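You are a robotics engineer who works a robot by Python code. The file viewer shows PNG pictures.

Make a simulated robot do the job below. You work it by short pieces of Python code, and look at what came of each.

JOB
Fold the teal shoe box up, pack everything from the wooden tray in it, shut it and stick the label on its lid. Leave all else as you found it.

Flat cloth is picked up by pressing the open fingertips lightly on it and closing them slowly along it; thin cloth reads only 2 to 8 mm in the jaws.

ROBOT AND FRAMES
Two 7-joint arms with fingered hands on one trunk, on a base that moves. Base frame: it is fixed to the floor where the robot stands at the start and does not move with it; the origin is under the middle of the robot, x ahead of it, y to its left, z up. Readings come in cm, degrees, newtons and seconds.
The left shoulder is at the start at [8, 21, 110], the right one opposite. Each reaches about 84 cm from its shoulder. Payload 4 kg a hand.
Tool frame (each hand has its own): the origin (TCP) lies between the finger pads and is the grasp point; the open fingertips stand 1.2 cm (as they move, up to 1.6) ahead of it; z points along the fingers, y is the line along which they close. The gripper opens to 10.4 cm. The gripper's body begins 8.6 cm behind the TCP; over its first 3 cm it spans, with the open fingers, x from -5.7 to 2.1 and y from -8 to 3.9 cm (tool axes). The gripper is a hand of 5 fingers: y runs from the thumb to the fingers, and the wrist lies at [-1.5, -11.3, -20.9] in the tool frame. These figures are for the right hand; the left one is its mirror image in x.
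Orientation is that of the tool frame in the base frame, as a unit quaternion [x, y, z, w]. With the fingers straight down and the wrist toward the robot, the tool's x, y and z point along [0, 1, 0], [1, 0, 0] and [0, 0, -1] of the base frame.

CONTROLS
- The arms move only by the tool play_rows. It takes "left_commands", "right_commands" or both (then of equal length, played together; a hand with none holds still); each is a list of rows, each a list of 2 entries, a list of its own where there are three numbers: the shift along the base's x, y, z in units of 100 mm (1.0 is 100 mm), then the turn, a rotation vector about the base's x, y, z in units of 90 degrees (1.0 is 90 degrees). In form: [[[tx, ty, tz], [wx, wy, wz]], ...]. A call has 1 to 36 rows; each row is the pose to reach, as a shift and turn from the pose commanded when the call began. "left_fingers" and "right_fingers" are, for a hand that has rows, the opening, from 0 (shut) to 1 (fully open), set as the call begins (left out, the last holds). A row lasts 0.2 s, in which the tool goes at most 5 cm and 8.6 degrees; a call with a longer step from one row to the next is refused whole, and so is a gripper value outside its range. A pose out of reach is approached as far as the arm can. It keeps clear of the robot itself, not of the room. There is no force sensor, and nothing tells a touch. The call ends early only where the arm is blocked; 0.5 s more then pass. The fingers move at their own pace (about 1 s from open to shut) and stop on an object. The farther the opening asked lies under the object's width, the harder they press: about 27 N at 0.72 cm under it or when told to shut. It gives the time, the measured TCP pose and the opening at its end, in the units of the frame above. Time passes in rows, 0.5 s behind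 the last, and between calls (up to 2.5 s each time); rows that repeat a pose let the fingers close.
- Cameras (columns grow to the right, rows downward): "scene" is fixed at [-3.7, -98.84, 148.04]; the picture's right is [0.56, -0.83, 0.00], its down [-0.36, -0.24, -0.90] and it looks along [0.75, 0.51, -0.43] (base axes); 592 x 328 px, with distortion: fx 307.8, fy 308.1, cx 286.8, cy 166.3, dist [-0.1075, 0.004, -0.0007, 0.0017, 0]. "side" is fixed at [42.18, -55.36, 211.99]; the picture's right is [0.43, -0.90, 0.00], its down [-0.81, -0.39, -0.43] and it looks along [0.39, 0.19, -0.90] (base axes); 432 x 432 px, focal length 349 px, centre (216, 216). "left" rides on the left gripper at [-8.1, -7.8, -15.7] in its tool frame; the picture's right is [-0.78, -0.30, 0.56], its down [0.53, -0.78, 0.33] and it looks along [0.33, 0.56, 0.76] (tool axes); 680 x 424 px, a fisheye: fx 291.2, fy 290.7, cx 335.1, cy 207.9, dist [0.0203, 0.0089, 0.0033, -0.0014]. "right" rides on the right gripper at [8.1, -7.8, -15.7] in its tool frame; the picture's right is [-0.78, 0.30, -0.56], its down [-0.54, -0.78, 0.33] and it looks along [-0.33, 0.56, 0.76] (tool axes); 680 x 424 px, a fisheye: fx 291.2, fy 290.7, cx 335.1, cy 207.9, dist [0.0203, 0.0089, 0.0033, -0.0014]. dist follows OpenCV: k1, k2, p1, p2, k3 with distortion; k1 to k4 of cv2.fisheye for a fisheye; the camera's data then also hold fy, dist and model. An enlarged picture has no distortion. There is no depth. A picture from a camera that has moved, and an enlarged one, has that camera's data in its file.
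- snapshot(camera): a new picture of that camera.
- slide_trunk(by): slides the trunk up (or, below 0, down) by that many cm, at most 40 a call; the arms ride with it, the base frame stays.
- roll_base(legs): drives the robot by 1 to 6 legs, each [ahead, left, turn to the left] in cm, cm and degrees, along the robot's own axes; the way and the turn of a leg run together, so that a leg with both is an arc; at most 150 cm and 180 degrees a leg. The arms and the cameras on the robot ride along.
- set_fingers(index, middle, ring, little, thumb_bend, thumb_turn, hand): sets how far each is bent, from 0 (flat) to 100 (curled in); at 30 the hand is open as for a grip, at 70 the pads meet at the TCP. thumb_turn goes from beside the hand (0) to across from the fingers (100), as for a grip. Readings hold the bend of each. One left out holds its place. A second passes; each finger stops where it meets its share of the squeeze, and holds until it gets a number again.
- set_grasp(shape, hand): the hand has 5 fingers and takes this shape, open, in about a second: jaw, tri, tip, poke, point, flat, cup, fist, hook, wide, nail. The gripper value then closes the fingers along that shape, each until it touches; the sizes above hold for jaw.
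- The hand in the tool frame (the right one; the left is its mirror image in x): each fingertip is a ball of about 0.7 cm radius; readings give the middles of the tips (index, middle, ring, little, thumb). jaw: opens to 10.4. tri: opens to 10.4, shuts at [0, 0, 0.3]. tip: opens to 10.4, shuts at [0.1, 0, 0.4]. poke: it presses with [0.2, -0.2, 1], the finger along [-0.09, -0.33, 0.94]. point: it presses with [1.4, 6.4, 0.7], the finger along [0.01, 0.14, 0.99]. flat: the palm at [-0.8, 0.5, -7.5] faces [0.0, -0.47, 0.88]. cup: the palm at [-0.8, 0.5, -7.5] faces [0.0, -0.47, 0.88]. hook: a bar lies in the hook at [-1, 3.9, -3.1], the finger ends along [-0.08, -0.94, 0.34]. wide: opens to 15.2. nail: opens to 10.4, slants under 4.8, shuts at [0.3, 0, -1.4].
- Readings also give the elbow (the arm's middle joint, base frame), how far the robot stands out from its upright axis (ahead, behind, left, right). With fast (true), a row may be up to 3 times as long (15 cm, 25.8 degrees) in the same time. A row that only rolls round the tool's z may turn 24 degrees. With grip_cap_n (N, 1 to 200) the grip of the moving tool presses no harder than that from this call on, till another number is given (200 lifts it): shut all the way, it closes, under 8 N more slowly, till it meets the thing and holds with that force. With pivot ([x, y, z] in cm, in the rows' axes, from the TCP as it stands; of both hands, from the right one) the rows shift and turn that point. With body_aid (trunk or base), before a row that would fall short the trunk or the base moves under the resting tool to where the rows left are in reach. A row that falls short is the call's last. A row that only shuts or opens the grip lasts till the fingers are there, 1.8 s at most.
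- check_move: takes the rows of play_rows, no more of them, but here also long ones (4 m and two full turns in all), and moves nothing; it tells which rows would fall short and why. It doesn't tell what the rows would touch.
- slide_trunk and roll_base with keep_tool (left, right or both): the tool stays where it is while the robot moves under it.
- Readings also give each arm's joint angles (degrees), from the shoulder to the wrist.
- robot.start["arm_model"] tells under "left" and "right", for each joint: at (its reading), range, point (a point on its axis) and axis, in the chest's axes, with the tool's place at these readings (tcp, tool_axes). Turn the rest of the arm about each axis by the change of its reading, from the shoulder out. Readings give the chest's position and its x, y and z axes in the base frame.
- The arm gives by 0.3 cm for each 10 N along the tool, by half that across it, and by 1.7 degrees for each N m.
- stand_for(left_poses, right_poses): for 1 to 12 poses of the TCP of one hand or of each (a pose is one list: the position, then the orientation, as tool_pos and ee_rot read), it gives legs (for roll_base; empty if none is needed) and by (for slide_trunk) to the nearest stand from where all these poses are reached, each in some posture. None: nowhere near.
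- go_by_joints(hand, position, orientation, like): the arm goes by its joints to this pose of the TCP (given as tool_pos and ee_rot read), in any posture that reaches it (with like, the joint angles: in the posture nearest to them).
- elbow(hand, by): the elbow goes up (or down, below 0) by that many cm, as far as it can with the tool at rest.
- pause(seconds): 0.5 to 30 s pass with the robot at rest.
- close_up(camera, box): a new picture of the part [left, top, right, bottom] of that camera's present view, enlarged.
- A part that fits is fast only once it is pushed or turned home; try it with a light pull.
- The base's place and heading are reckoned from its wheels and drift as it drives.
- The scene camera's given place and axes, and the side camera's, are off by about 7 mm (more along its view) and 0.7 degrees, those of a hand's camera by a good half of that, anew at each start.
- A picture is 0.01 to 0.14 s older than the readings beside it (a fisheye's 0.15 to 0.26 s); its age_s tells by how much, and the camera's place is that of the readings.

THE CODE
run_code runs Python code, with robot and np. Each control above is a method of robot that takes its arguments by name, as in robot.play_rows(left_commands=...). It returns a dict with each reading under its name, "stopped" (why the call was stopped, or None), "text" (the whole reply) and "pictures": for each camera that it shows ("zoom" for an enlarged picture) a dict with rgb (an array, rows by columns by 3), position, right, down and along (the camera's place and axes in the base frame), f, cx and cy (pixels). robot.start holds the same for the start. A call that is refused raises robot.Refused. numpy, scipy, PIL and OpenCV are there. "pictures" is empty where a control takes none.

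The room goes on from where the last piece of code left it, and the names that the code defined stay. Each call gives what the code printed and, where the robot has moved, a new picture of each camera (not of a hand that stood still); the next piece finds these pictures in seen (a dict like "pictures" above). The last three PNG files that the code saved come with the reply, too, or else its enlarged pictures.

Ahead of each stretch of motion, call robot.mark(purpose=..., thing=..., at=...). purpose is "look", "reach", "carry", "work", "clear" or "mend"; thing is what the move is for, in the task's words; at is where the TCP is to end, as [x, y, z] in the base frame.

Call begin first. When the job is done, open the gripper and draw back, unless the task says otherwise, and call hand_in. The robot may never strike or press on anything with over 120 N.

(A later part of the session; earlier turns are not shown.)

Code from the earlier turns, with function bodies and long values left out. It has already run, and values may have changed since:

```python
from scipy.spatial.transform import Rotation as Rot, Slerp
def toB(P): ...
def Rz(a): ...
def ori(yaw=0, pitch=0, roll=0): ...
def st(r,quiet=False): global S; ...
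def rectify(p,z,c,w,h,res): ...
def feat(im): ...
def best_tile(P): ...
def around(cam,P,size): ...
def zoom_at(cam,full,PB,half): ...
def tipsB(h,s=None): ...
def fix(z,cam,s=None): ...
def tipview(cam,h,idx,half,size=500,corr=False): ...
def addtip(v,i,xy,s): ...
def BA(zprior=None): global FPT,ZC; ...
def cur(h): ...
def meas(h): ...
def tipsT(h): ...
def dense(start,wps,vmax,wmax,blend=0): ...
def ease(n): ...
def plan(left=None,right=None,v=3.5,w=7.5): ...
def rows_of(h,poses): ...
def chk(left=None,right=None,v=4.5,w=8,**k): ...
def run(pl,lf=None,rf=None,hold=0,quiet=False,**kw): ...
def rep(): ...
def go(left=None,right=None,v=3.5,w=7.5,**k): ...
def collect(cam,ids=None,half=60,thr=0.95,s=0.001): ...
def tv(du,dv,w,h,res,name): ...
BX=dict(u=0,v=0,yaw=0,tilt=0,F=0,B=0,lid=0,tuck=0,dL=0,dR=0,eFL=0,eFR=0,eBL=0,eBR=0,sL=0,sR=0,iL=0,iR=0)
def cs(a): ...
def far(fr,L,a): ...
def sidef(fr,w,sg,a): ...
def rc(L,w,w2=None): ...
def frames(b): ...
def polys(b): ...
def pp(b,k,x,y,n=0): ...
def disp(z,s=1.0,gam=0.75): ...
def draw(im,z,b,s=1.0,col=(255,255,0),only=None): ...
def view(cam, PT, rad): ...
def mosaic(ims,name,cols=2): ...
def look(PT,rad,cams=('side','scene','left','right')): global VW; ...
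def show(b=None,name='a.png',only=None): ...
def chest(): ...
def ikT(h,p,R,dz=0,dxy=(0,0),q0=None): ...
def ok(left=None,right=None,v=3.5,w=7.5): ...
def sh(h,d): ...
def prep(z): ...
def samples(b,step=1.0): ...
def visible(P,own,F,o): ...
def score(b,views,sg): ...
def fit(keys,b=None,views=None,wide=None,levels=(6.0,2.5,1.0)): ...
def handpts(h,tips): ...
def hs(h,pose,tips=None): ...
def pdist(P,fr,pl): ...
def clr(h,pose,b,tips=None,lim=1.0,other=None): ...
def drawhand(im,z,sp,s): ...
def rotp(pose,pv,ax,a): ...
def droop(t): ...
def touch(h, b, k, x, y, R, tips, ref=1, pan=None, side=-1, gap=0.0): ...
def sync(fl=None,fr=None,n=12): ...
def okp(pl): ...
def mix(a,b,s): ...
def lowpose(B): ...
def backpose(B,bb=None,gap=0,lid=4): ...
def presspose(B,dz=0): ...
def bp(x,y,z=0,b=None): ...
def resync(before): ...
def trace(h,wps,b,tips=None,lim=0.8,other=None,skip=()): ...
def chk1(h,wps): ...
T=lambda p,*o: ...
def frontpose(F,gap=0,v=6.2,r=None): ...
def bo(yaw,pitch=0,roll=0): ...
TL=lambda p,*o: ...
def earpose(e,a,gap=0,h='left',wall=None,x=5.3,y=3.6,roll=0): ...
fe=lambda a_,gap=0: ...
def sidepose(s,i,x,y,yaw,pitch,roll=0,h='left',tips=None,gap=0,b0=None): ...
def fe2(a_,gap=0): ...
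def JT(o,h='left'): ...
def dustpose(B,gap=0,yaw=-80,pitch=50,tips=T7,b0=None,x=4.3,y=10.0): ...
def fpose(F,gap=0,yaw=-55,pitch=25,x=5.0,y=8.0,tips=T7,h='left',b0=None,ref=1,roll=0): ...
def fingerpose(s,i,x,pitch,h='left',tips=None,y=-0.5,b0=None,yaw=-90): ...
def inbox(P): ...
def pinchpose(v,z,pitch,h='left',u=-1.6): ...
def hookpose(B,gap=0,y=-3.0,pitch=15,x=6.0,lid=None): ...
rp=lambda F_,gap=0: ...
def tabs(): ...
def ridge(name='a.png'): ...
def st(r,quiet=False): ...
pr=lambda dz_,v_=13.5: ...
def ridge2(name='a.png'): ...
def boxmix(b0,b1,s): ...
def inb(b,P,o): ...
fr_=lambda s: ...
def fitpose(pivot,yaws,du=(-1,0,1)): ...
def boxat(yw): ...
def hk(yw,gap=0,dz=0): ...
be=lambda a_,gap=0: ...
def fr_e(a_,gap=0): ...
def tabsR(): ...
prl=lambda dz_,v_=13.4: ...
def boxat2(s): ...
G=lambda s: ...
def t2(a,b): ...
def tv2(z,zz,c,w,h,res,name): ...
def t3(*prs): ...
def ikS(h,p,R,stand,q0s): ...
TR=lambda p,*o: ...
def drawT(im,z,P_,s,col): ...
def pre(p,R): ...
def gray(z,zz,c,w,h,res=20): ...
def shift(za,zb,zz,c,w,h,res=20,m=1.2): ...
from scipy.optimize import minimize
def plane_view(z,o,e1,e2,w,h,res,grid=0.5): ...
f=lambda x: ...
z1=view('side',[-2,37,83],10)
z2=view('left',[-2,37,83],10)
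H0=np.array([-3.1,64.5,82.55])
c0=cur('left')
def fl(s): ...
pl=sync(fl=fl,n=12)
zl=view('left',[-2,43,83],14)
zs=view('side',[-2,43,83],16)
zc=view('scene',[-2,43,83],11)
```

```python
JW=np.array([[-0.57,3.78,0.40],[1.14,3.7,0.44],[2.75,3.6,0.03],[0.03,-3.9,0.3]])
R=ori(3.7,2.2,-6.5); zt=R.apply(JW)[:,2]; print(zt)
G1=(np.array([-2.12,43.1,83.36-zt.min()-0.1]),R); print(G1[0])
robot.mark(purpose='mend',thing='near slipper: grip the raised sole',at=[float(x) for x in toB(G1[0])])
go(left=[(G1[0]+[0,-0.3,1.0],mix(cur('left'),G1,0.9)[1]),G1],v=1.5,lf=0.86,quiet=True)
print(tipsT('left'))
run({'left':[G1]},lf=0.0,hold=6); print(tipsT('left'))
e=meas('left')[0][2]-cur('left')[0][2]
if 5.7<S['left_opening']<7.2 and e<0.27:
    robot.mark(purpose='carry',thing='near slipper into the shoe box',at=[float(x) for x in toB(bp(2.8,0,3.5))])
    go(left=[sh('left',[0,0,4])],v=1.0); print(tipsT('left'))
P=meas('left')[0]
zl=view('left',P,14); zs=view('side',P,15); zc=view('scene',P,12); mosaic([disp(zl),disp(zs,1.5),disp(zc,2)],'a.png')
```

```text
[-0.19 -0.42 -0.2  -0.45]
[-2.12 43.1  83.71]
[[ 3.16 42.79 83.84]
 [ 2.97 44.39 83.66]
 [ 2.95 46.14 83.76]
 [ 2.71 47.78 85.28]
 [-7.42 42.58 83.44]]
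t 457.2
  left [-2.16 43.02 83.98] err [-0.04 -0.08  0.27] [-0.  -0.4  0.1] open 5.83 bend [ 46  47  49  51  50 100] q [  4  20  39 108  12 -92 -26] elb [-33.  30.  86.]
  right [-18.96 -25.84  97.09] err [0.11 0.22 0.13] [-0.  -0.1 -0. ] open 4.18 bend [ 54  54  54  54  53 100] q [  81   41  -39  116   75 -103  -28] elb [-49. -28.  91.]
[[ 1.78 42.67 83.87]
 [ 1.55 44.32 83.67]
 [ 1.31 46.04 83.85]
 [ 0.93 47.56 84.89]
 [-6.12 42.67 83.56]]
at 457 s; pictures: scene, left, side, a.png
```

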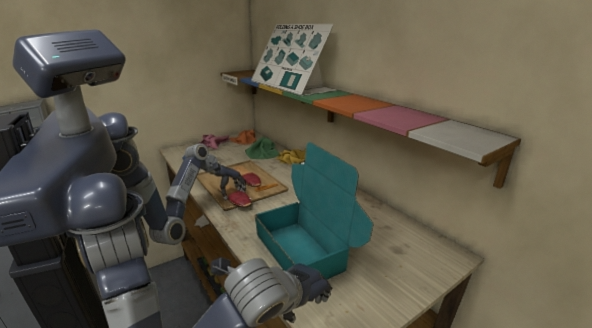

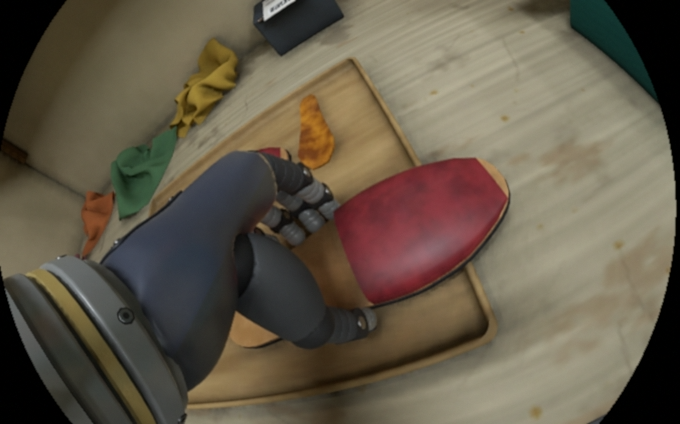

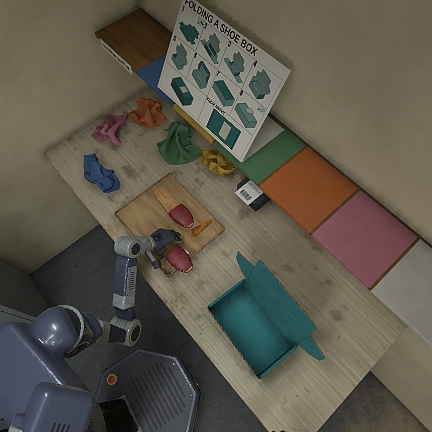

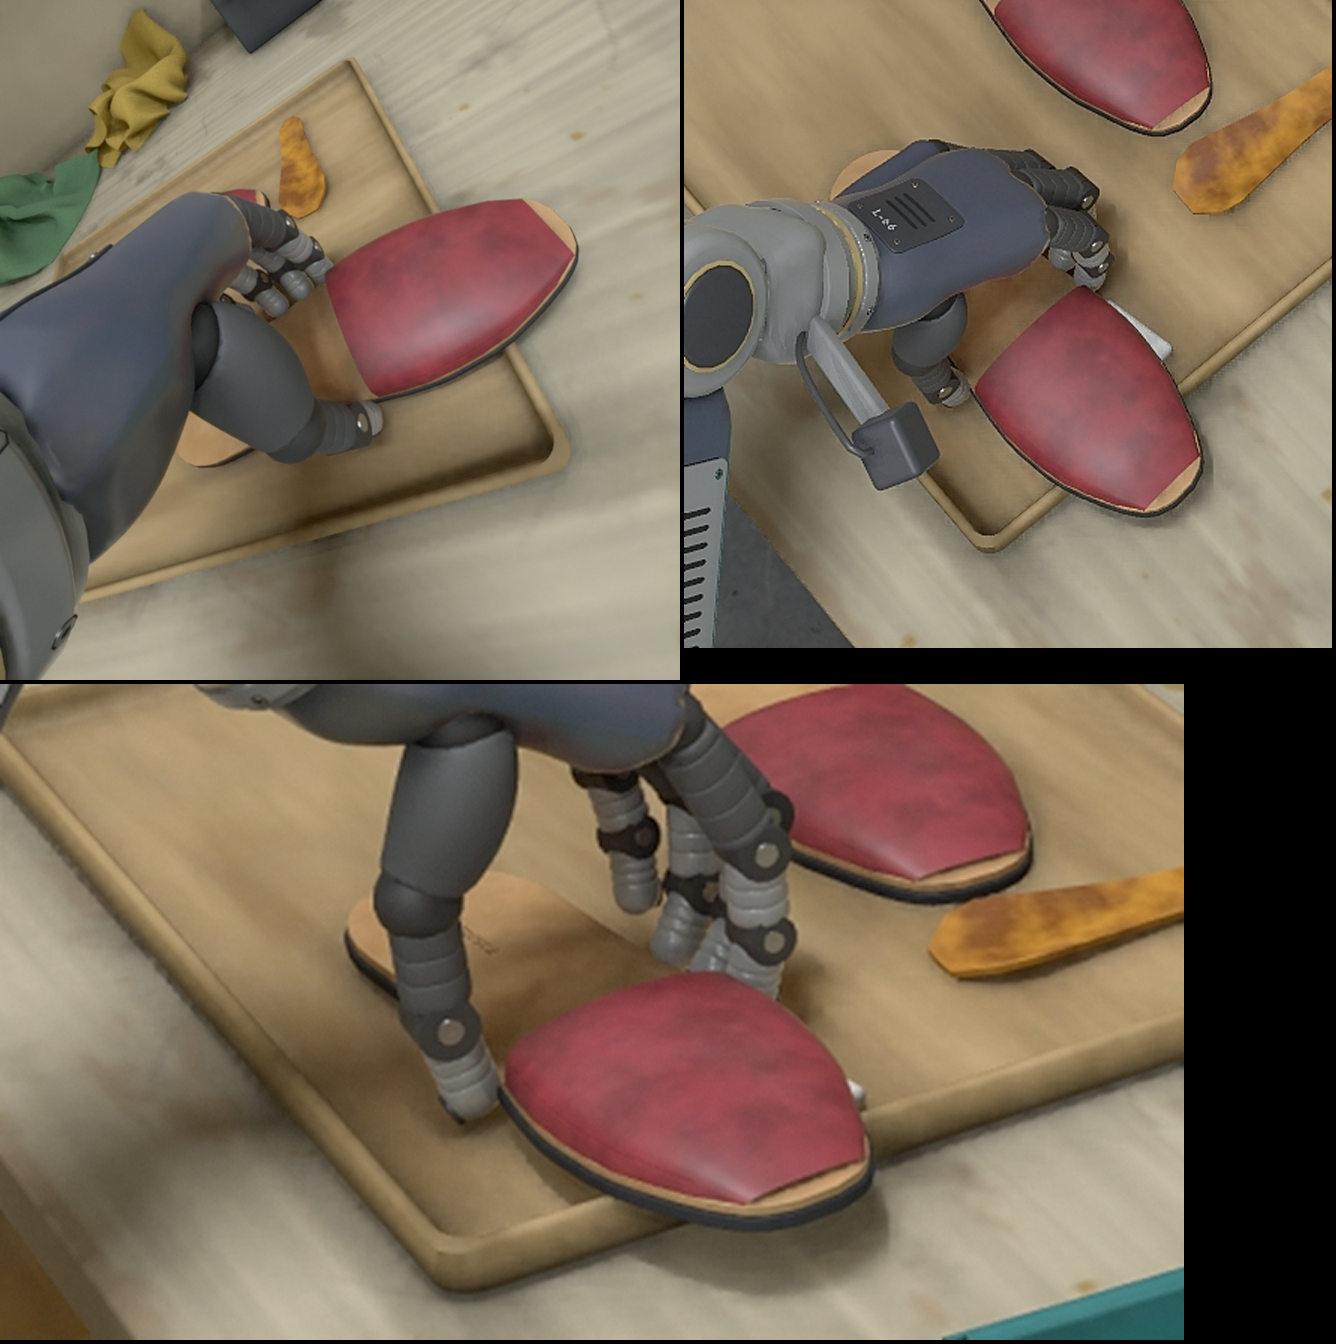

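```python
robot.mark(purpose='carry',thing='near slipper into the shoe box',at=[float(x) for x in toB(bp(2.8,0,3.5))])
print(S['left_fingertips'])
go(left=[sh('left',[0,0,4])],v=1.0); print(S['left_fingertips'])
P=meas('left')[0]
zl=view('left',P,14); zs=view('side',P,15); zc=view('scene',P,12); mosaic([disp(zl),disp(zs,1.5),disp(zc,2)],'a.png')
```

```text
[[-0.59, 3.9, 0.36], [1.08, 3.78, 0.36], [2.79, 3.66, -0.02], [4.2, 3.44, -1.24], [-0.05, -3.99, 0.24]]
t 458.6
  left [-2.11 43.   87.8 ] err [ 0.01 -0.1   0.09] [ 0.  -0.3  0.2] open 5.71 bend [46 46 49 51 50 99] q [   6   26   37  110    9 -100  -26] elb [-30.  30.  88.]
  right [-18.94 -25.84  97.09] err [0.14 0.22 0.13] [-0.  -0.1 -0. ] open 4.18 bend [ 54  54  54  54  53 100] q [  81   41  -39  116   75 -103  -28] elb [-49. -28.  91.]
[[-0.59, 3.9, 0.36], [1.07, 3.76, 0.41], [2.84, 3.47, 0.02], [4.2, 3.44, -1.24], [-0.08, -4.0, 0.3]]
at 459 s; pictures: scene, left, side, a.png
```

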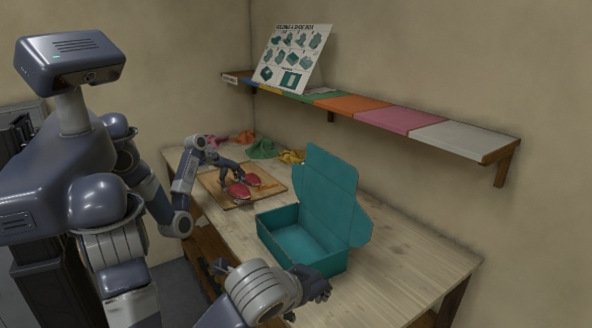

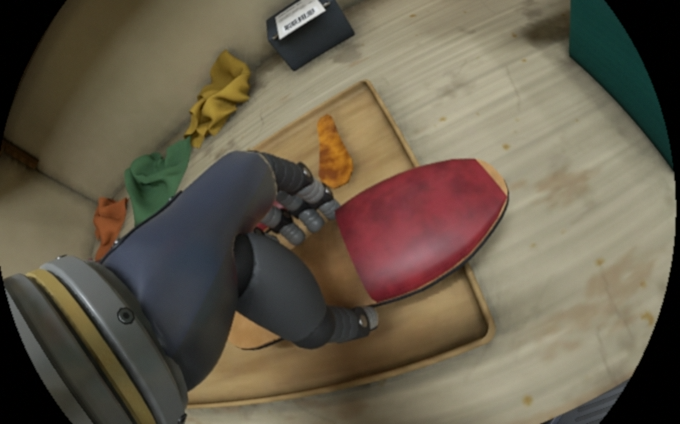

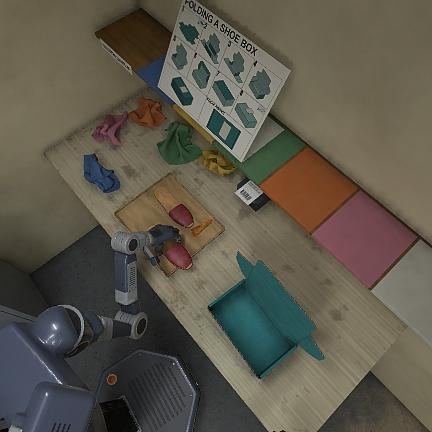

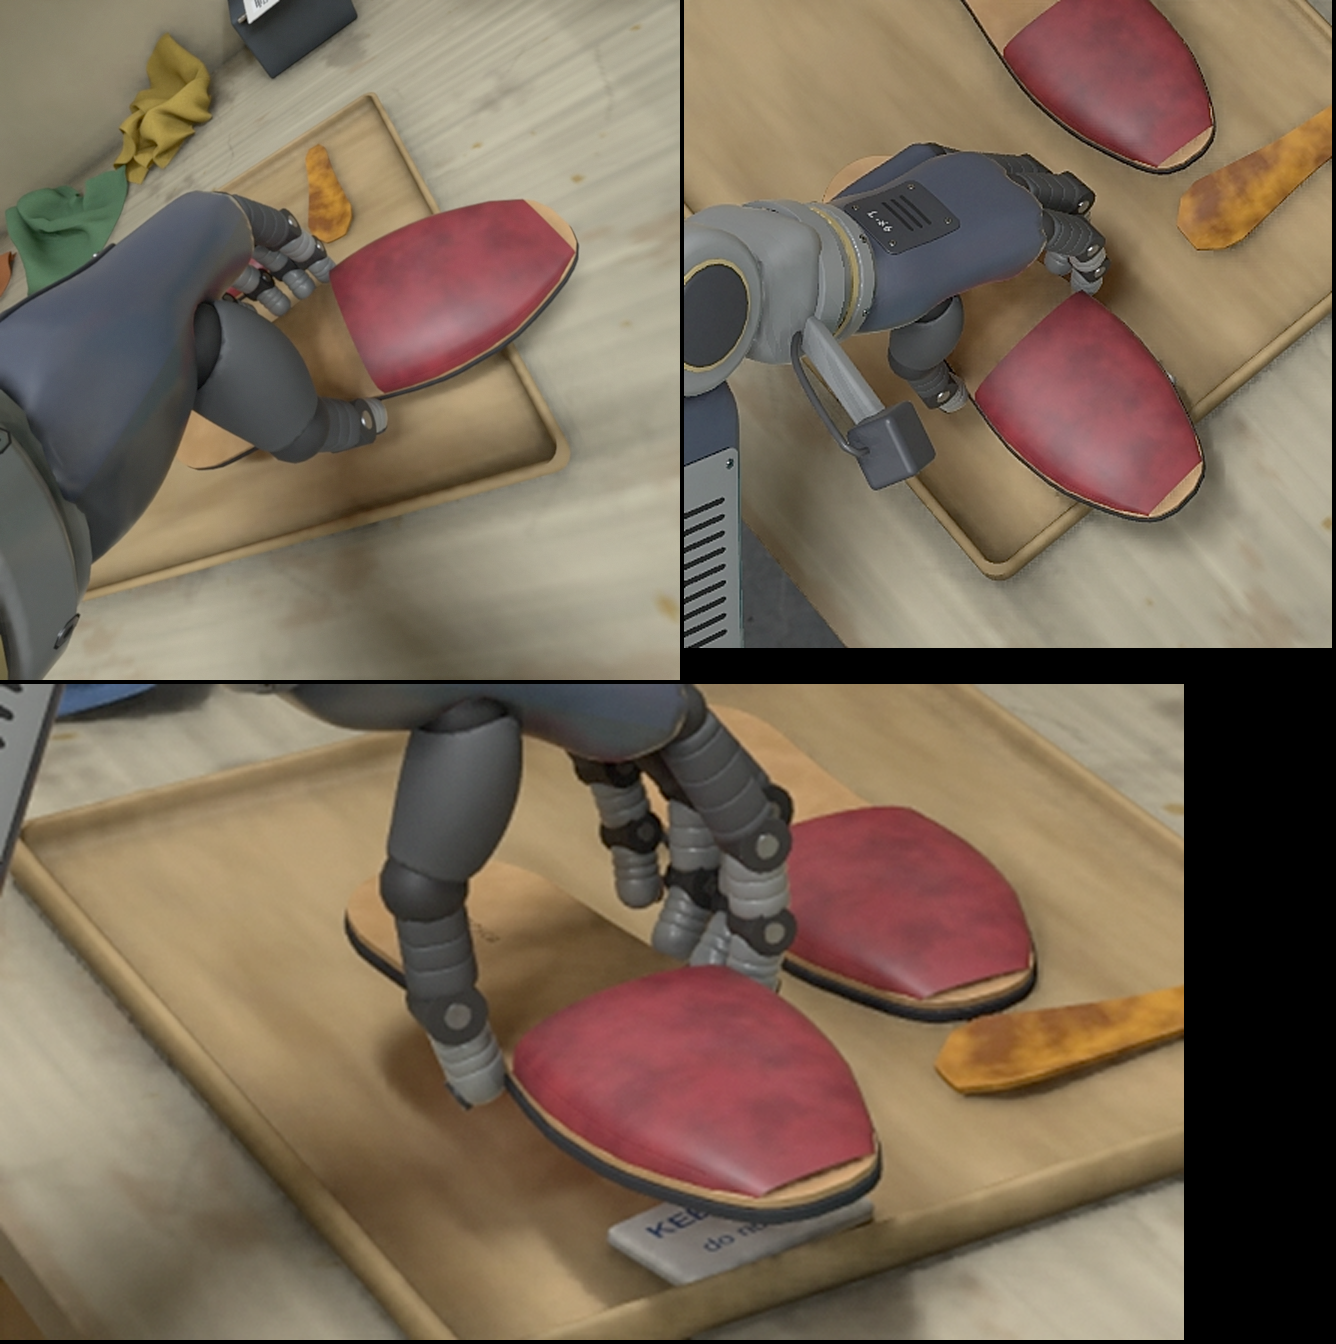

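```python
Hg=(np.array([-2.16,43.02,83.98]),ori(3.7,2.6,-6.5)); Ps=np.array([-2.15,43.25,83.15]); Rs=Rz(3.7)*Rot.from_euler('x',-3,degrees=True)
def hand_for(P,Rw,Hg=Hg,Ps=Ps,Rs=Rs):
    Q=Rw*Rs.inv(); return (np.array(P)+Q.apply(Hg[0]-Ps),Q*Hg[1])
def slip_at(un,vc,zn,pit,yaw=0,roll=0,**k):
    Rw=Rz(BX['yaw']+yaw)*Rot.from_euler('y',-pit,degrees=True)*Rot.from_euler('x',roll,degrees=True)
    return hand_for(bp(un,vc,zn)+Rw.apply([3.75,0,0]),Rw,**k)
tips=np.array(S['left_fingertips'])
PL1=slip_at(0.1,0,0.9,25); UP1=slip_at(-0.3,0,10.3,24)
print(inbox(PL1[0]),clr('left',PL1,BX,tips,1.2),'|',clr('left',PL1,BX,JT(0.74),1.2))
wp=[(np.array([-1.6,38,93.5]),mix(cur('left'),UP1,0.15)[1]),slip_at(-1.8,22,11.3,12,yaw=4),slip_at(-0.8,4,11.3,22),UP1]
print(ok(left=wp)); trace('left',wp+[PL1],BX,tips,lim=0.8,other=hs('right',cur('right')))
go(left=wp,v=3.0); print(S['left_fingertips'])
look(bp(2,0,9),17); show(BX)
```

```text
[ 3.13 -0.27  3.21] base:thT 0.1i, B:midP 0.6i, lid:midP 0.6i, table:thT 0.3 | base:thT -0.1i, B:midT 0.1i, lid:midP 0.5i, table:thT 0.1
True
   l 28 / 30 base:thT 0.7i, B:midD 0.7i, lid:midP 0.7i
   l 29 / 30 base:thT 0.1i, B:midP 0.6i, lid:midP 0.6i, table:thT 0.3
t 463.2
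  left [ 3.48  0.83 94.79] err [ 0.25 -0.08  0.21] [ 0.1 -0.2  0. ] open 0.0 bend [ 70  71  71  71  71 100] q [-41  32   5  96 -37 -72  33] elb [-32.  21.  88.]
  right [-19.05 -26.07  97.11] err [ 0.03 -0.01  0.15] [-0.  -0.1 -0. ] open 4.18 bend [ 54  54  54  54  53 100] q [  81   41  -39  116   75 -103  -28] elb [-49. -28.  91.]
[[-0.7, 0.42, 0.39], [1.03, 0.46, 0.34], [2.77, 0.32, 0.06], [4.3, 0.47, -1.27], [0.02, 0.42, 0.02]]
at 463 s; pictures: scene, left, side, a.png
```

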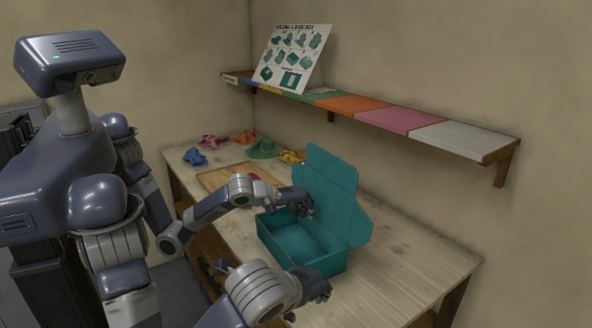

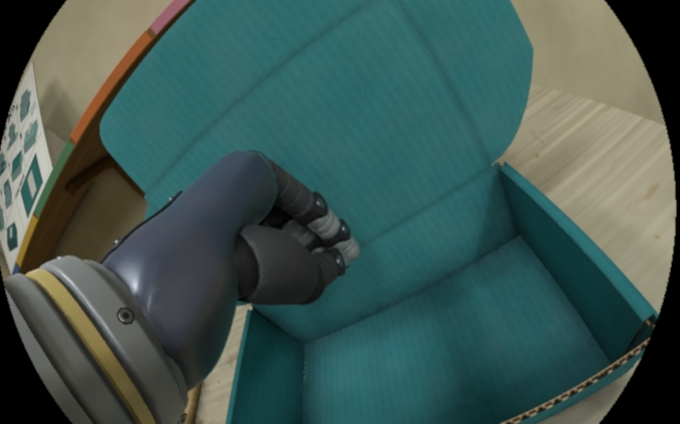

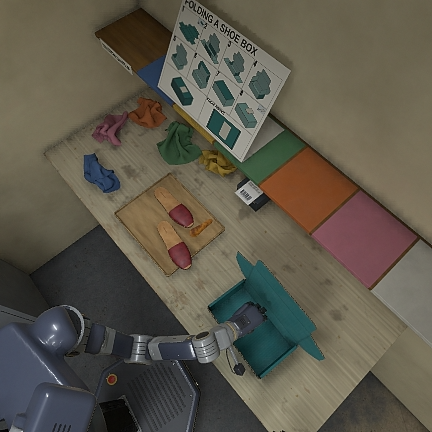

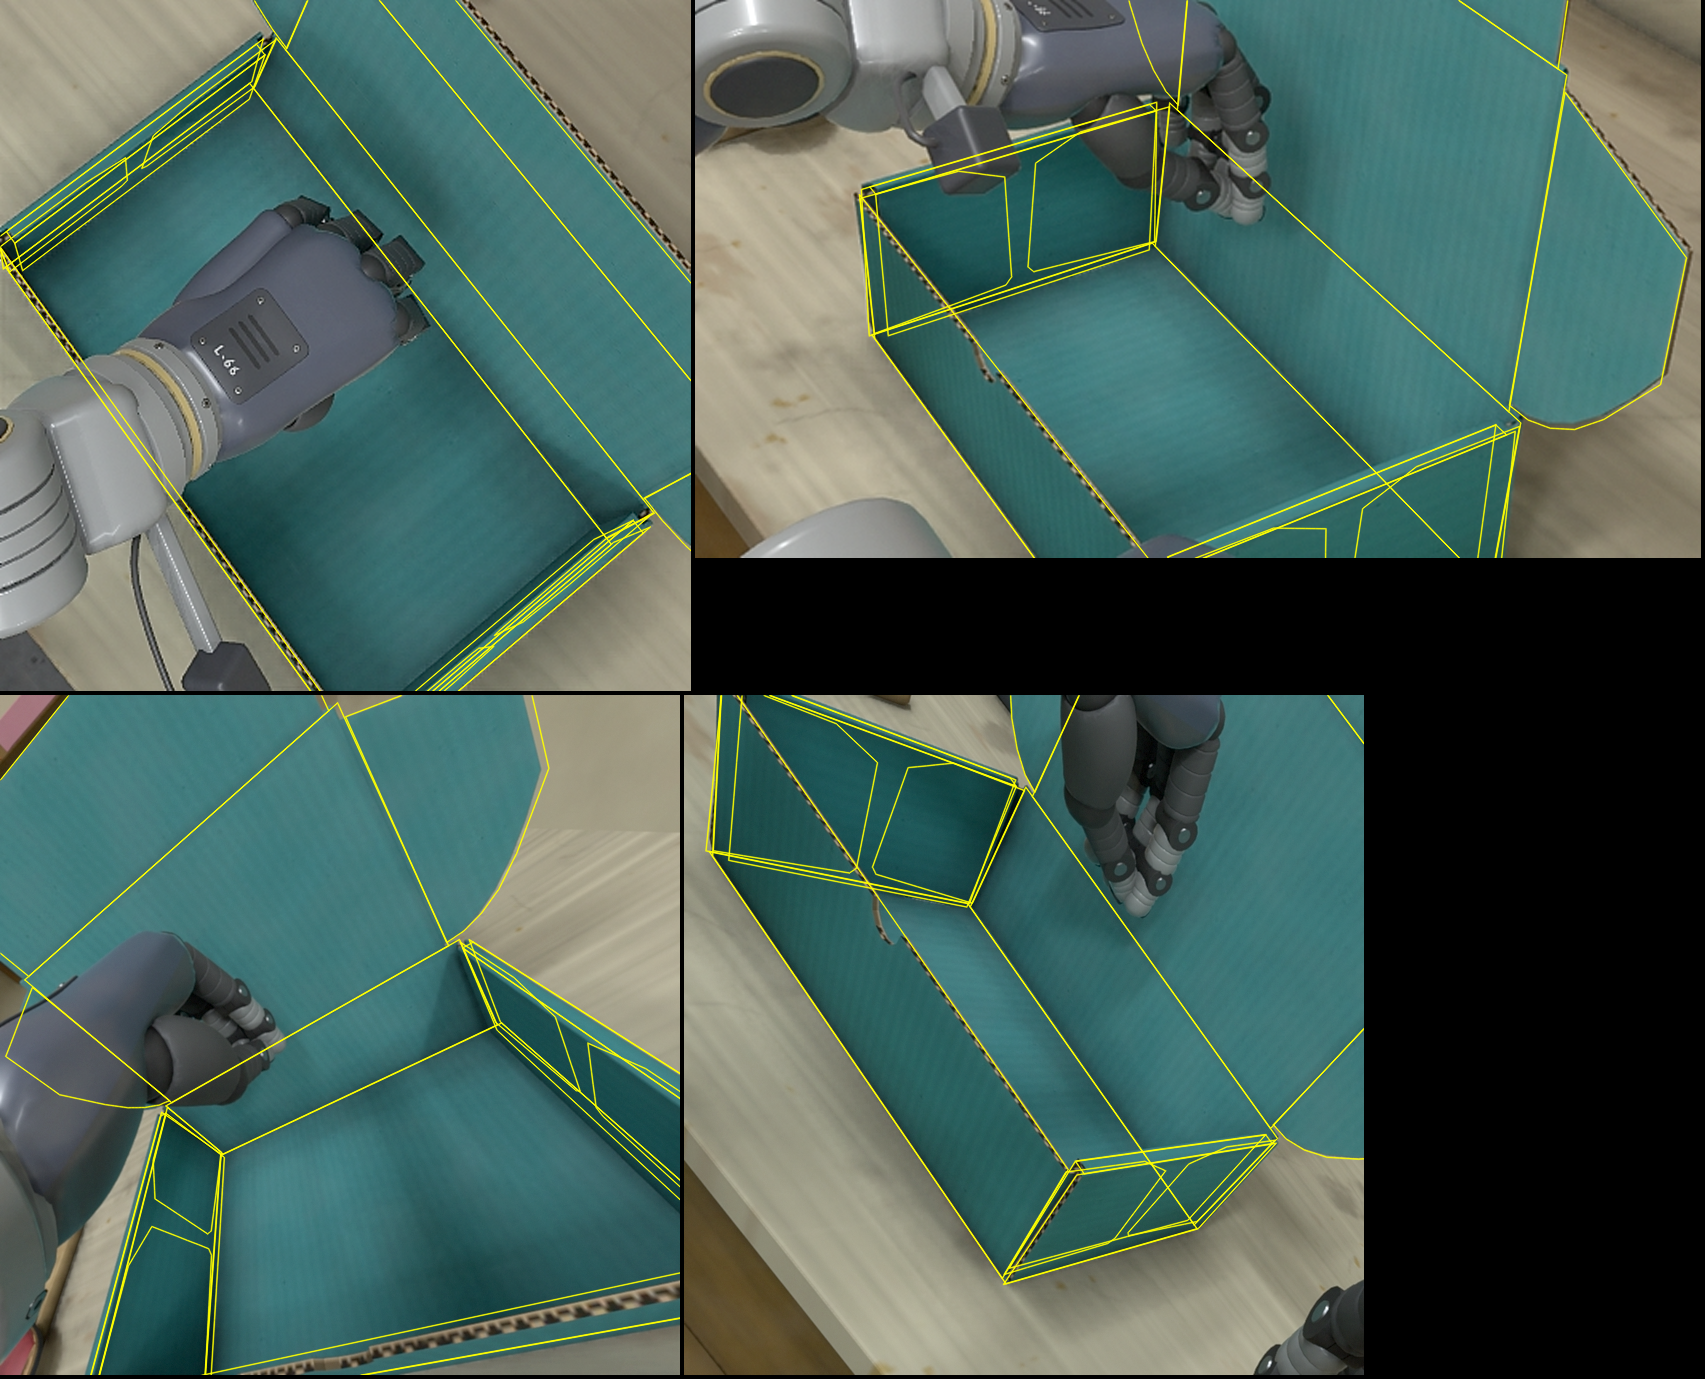

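```python
zs=view('side',[-2,43,83],16); zc=view('scene',[-2,43,83],11); zr=view('right',[-2,40,83],12)
mosaic([tv2(zs,83.6,(0,43),28,22,32,None),disp(zc,1.4)],'a.png')
```

```text
at 463 s; pictures: a.png
```

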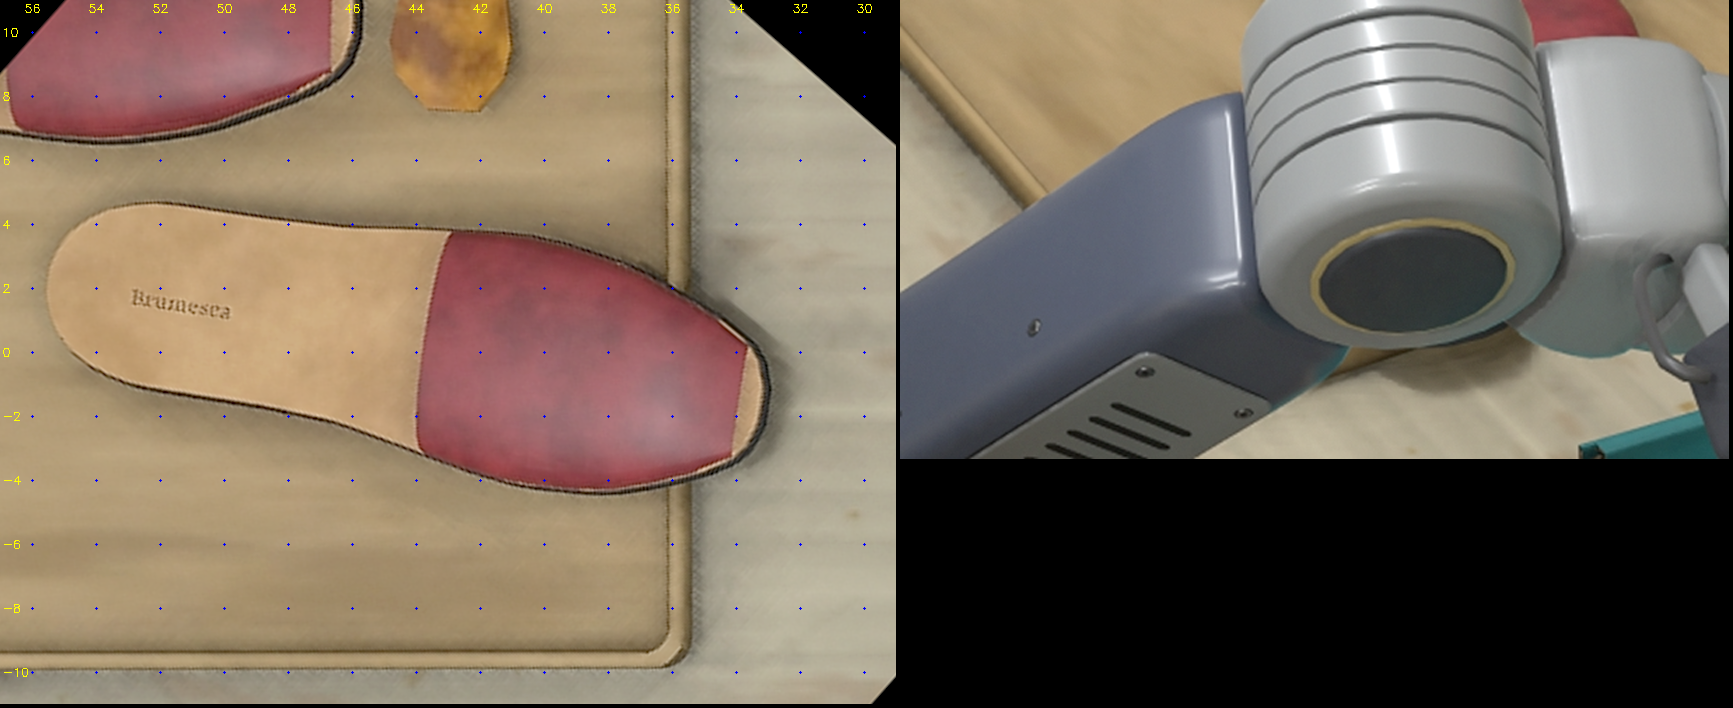

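```python
TRI=np.array([[-0.85,4.2,0.54],[0.9,4.1,0.39],[0.03,-4.3,0.26]])
R=ori(-9,1.2,3.5); zt=R.apply(TRI)[:,2]; print(zt)
G1=(np.array([0.0,41.9,83.33-zt.min()-0.14]),R); print(G1[0])
A1=(G1[0]+[0,-0.3,4.0],R)
wp=[(bp(2.0,8,14),bo(0,22)),(np.array([0.5,28,95]),ori(-7,10,2)),(G1[0]+[0,-3.5,8],R),A1]
print(ok(left=wp+[G1])); trace('left',wp,BX,JT(0.5),lim=0.8)
robot.mark(purpose='mend',thing='near slipper on the tray rim',at=[float(x) for x in toB(G1[0])])
go(left=wp,v=3.8,lf=0.7,quiet=True)
st(robot.set_grasp(shape='tri',hand='left'),True)
go(left=[G1],v=1.5,lf=0.8,grip_cap_n=14); print(tipsT('left')); print(S['left_fingertips'])
P=meas('left')[0]; zl=view('left',P,9); zc=view('scene',P,7); mosaic([disp(zl),disp(zc,1.6)],'a.png')
```

```text
[-0.5  -0.25 -0.35]
[ 0.   41.9  83.69]
True
t 469.2
  left [-0.07 41.92 83.8 ] err [-0.07  0.02  0.11] [-0.2 -0.3 -0.3] open 8.21 bend [39 38 96 97 39 99] q [  4  23  34 104   9 -91 -38] elb [-31.  30.  87.]
  right [-19.04 -26.01  97.13] err [0.03 0.04 0.17] [-0.  -0.1 -0. ] open 4.18 bend [ 54  54  54  54  53 100] q [  81   41  -39  116   75 -103  -28] elb [-48. -28.  91.]
[[ 4.49 40.28 83.43]
 [ 4.82 41.98 83.62]
 [-0.54 44.26 89.55]
 [-0.47 45.32 90.15]
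 [-4.59 42.72 83.29]]
[[-0.9, 4.75, 0.44], [0.84, 4.81, 0.35], [2.57, -0.7, -5.63], [3.66, -0.78, -6.17], [0.03, -4.6, 0.39]]
at 469 s; pictures: scene, left, side, a.png
```

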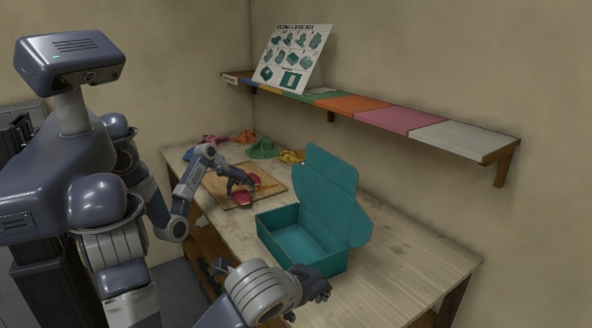

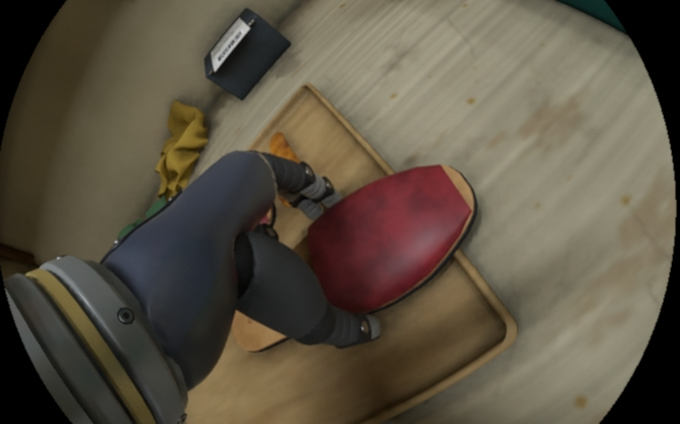

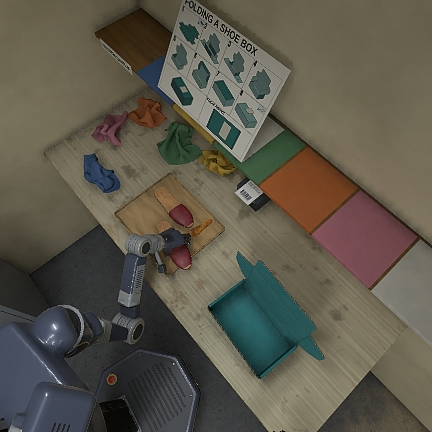

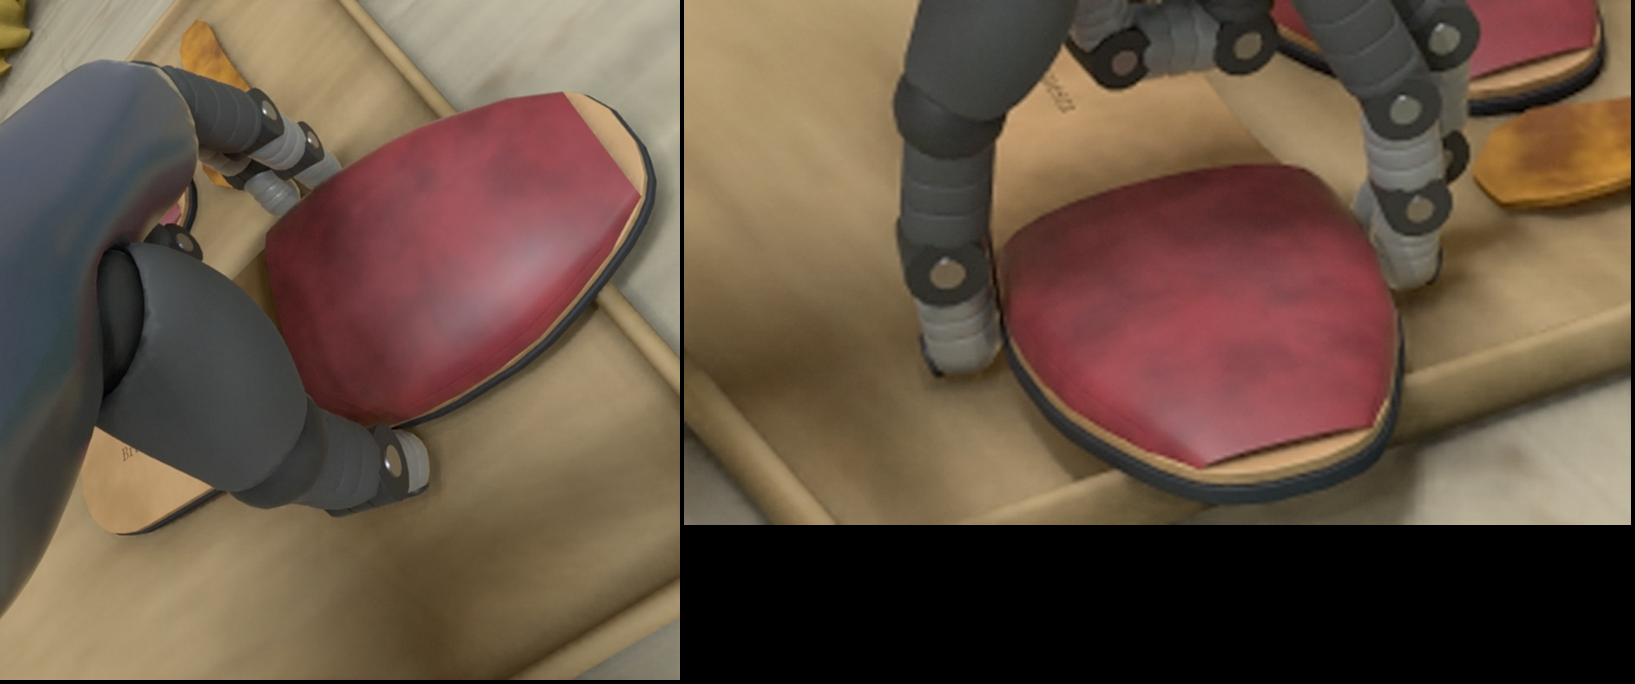

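```python
def level(h,idx,zt,reg=1e-4):
    T_=tipsT(h)[idx]; m=meas(h)[0]
    def f(x):
        Q=Rot.from_rotvec(np.radians([x[1],x[2],0])); return (((Q.apply(T_-T_.mean(0))+T_.mean(0))[:,2]+x[0]-np.array(zt))**2).sum()+reg*(x[1]**2+x[2]**2)
    x=minimize(f,[0,0,0],method='BFGS').x; Q=Rot.from_rotvec(np.radians([x[1],x[2],0])); c=cur(h); print('level',x.round(2))
    return (T_.mean(0)+Q.apply(c[0]-T_.mean(0))+[0,0,x[0]],Q*c[1])
G1=level('left',[0,1,4],[83.37,83.35,83.31])
go(left=[G1],quiet=True); print(tipsT('left'))
run({'left':[G1]},lf=0.0,hold=5); print(tipsT('left')); print(S['left_fingertips'])
Hg=meas('left')
P=meas('left')[0]; zl=view('left',P,9); zc=view('scene',P,7); mosaic([disp(zl),disp(zc,1.6)],'a.png')
```

```text
level [-0.11 -5.49  2.07]
[[ 4.62 40.07 83.51]
 [ 4.89 41.87 83.35]
 [-0.33 44.59 89.21]
 [-0.19 45.77 89.83]
 [-4.95 42.52 83.51]]
t 471.8
  left [-0.06 41.77 83.85] err [-0.07 -0.15  0.23] [-0.1 -0.3 -0.4] open 7.16 bend [ 42  43 100 100  42  99] q [  6  26  35 101  11 -95 -38] elb [-30.  30.  87.]
  right [-18.95 -25.98  97.1 ] err [0.12 0.08 0.14] [-0.  -0.1 -0. ] open 4.18 bend [ 54  54  54  54  53 100] q [  81   41  -39  116   75 -103  -28] elb [-48. -28.  91.]
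[[ 4.01 40.22 83.49]
 [ 4.19 41.99 83.39]
 [-0.3  44.61 90.18]
 [-0.04 45.76 90.67]
 [-4.31 42.56 83.63]]
[[-0.85, 4.27, 0.42], [0.93, 4.16, 0.45], [2.51, -0.66, -6.44], [3.67, -0.59, -6.97], [0.09, -4.32, 0.19]]
at 472 s; pictures: scene, left, side, a.png
```

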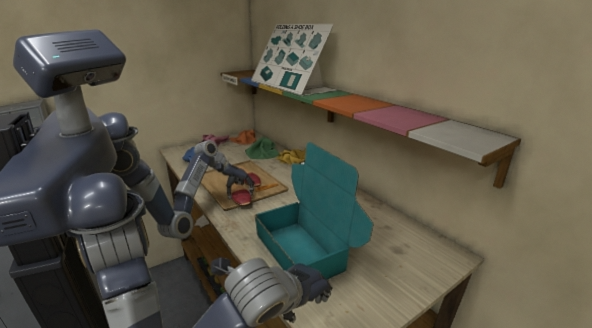

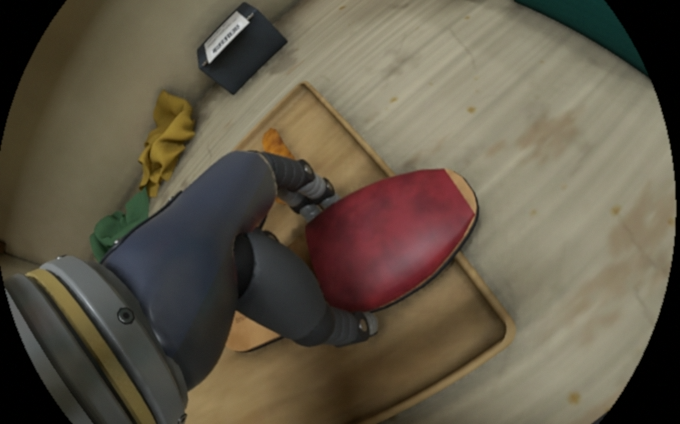

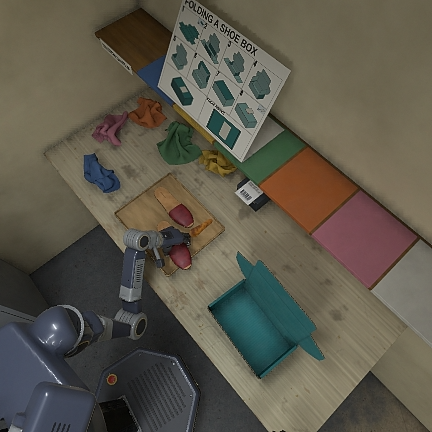

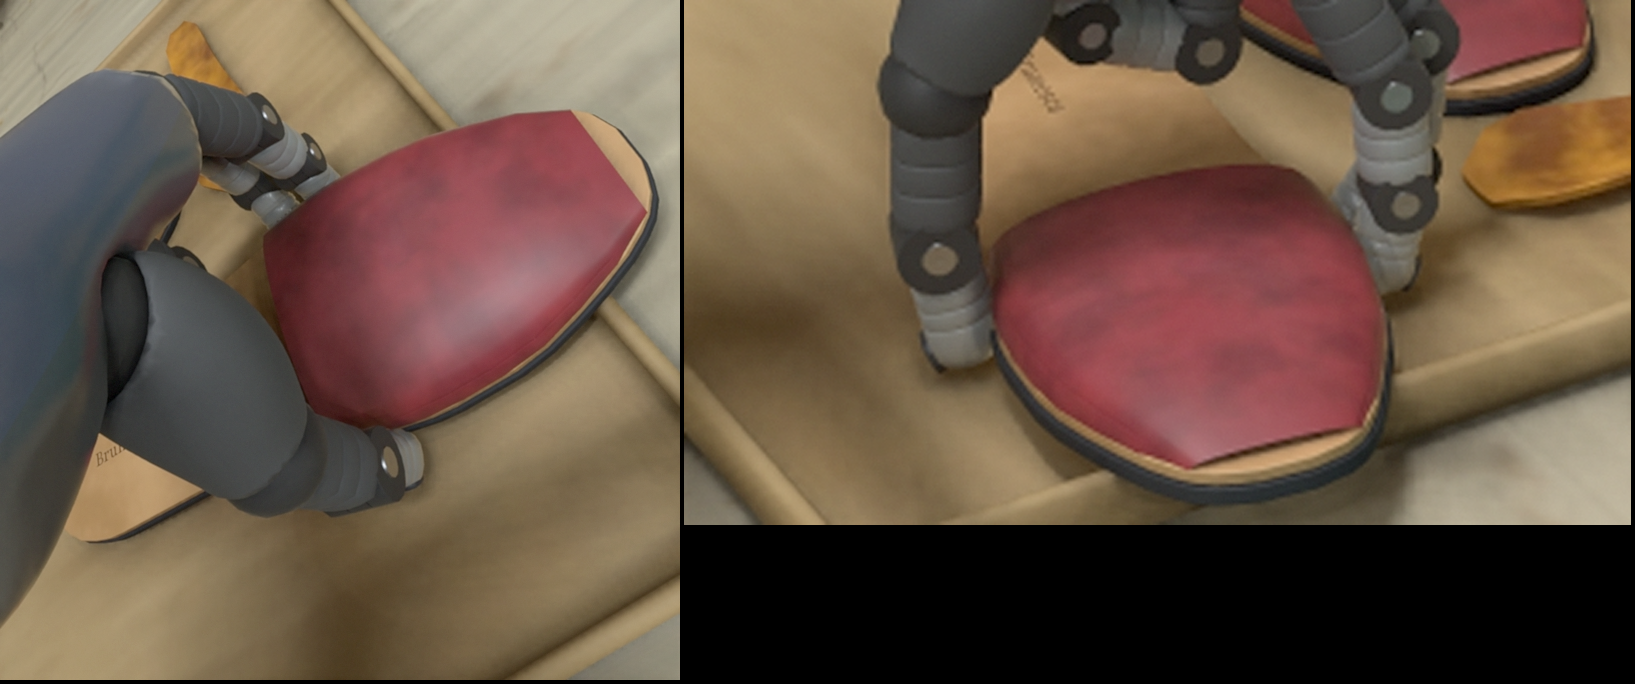

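```python
robot.mark(purpose='carry',thing='near slipper into the shoe box',at=[float(x) for x in toB(bp(3.1,-2,3.2))])
z0=robot.close_up(camera='left',box=[210,100,510,400])['pictures']['zoom']
go(left=[sh('left',[0,0,1.8])],v=0.9); print(S['left_fingertips'])
z1=robot.close_up(camera='left',box=[210,100,510,400])['pictures']['zoom']
P=meas('left')[0]; zc=view('scene',P,10); mosaic([disp(z0),disp(z1),disp(zc,2)],'a.png')
```

```text
t 472.6
  left [-0.21 41.87 85.57] err [-0.22 -0.05  0.15] [-0.1 -0.4 -0.1] open 7.15 bend [ 42  43 100 100  42  99] q [  6  28  34 102  10 -98 -38] elb [-29.  30.  88.]
  right [-18.95 -25.99  97.1 ] err [0.12 0.07 0.14] [-0.  -0.1 -0. ] open 4.18 bend [ 54  54  54  54  53 100] q [  81   41  -39  116   75 -103  -28] elb [-48. -28.  91.]
[[-0.85, 4.27, 0.42], [0.93, 4.16, 0.45], [2.58, -0.47, -6.52], [3.69, -0.55, -7.12], [-0.01, -4.26, 0.32]]
at 473 s; pictures: scene, left, side, a.png
```

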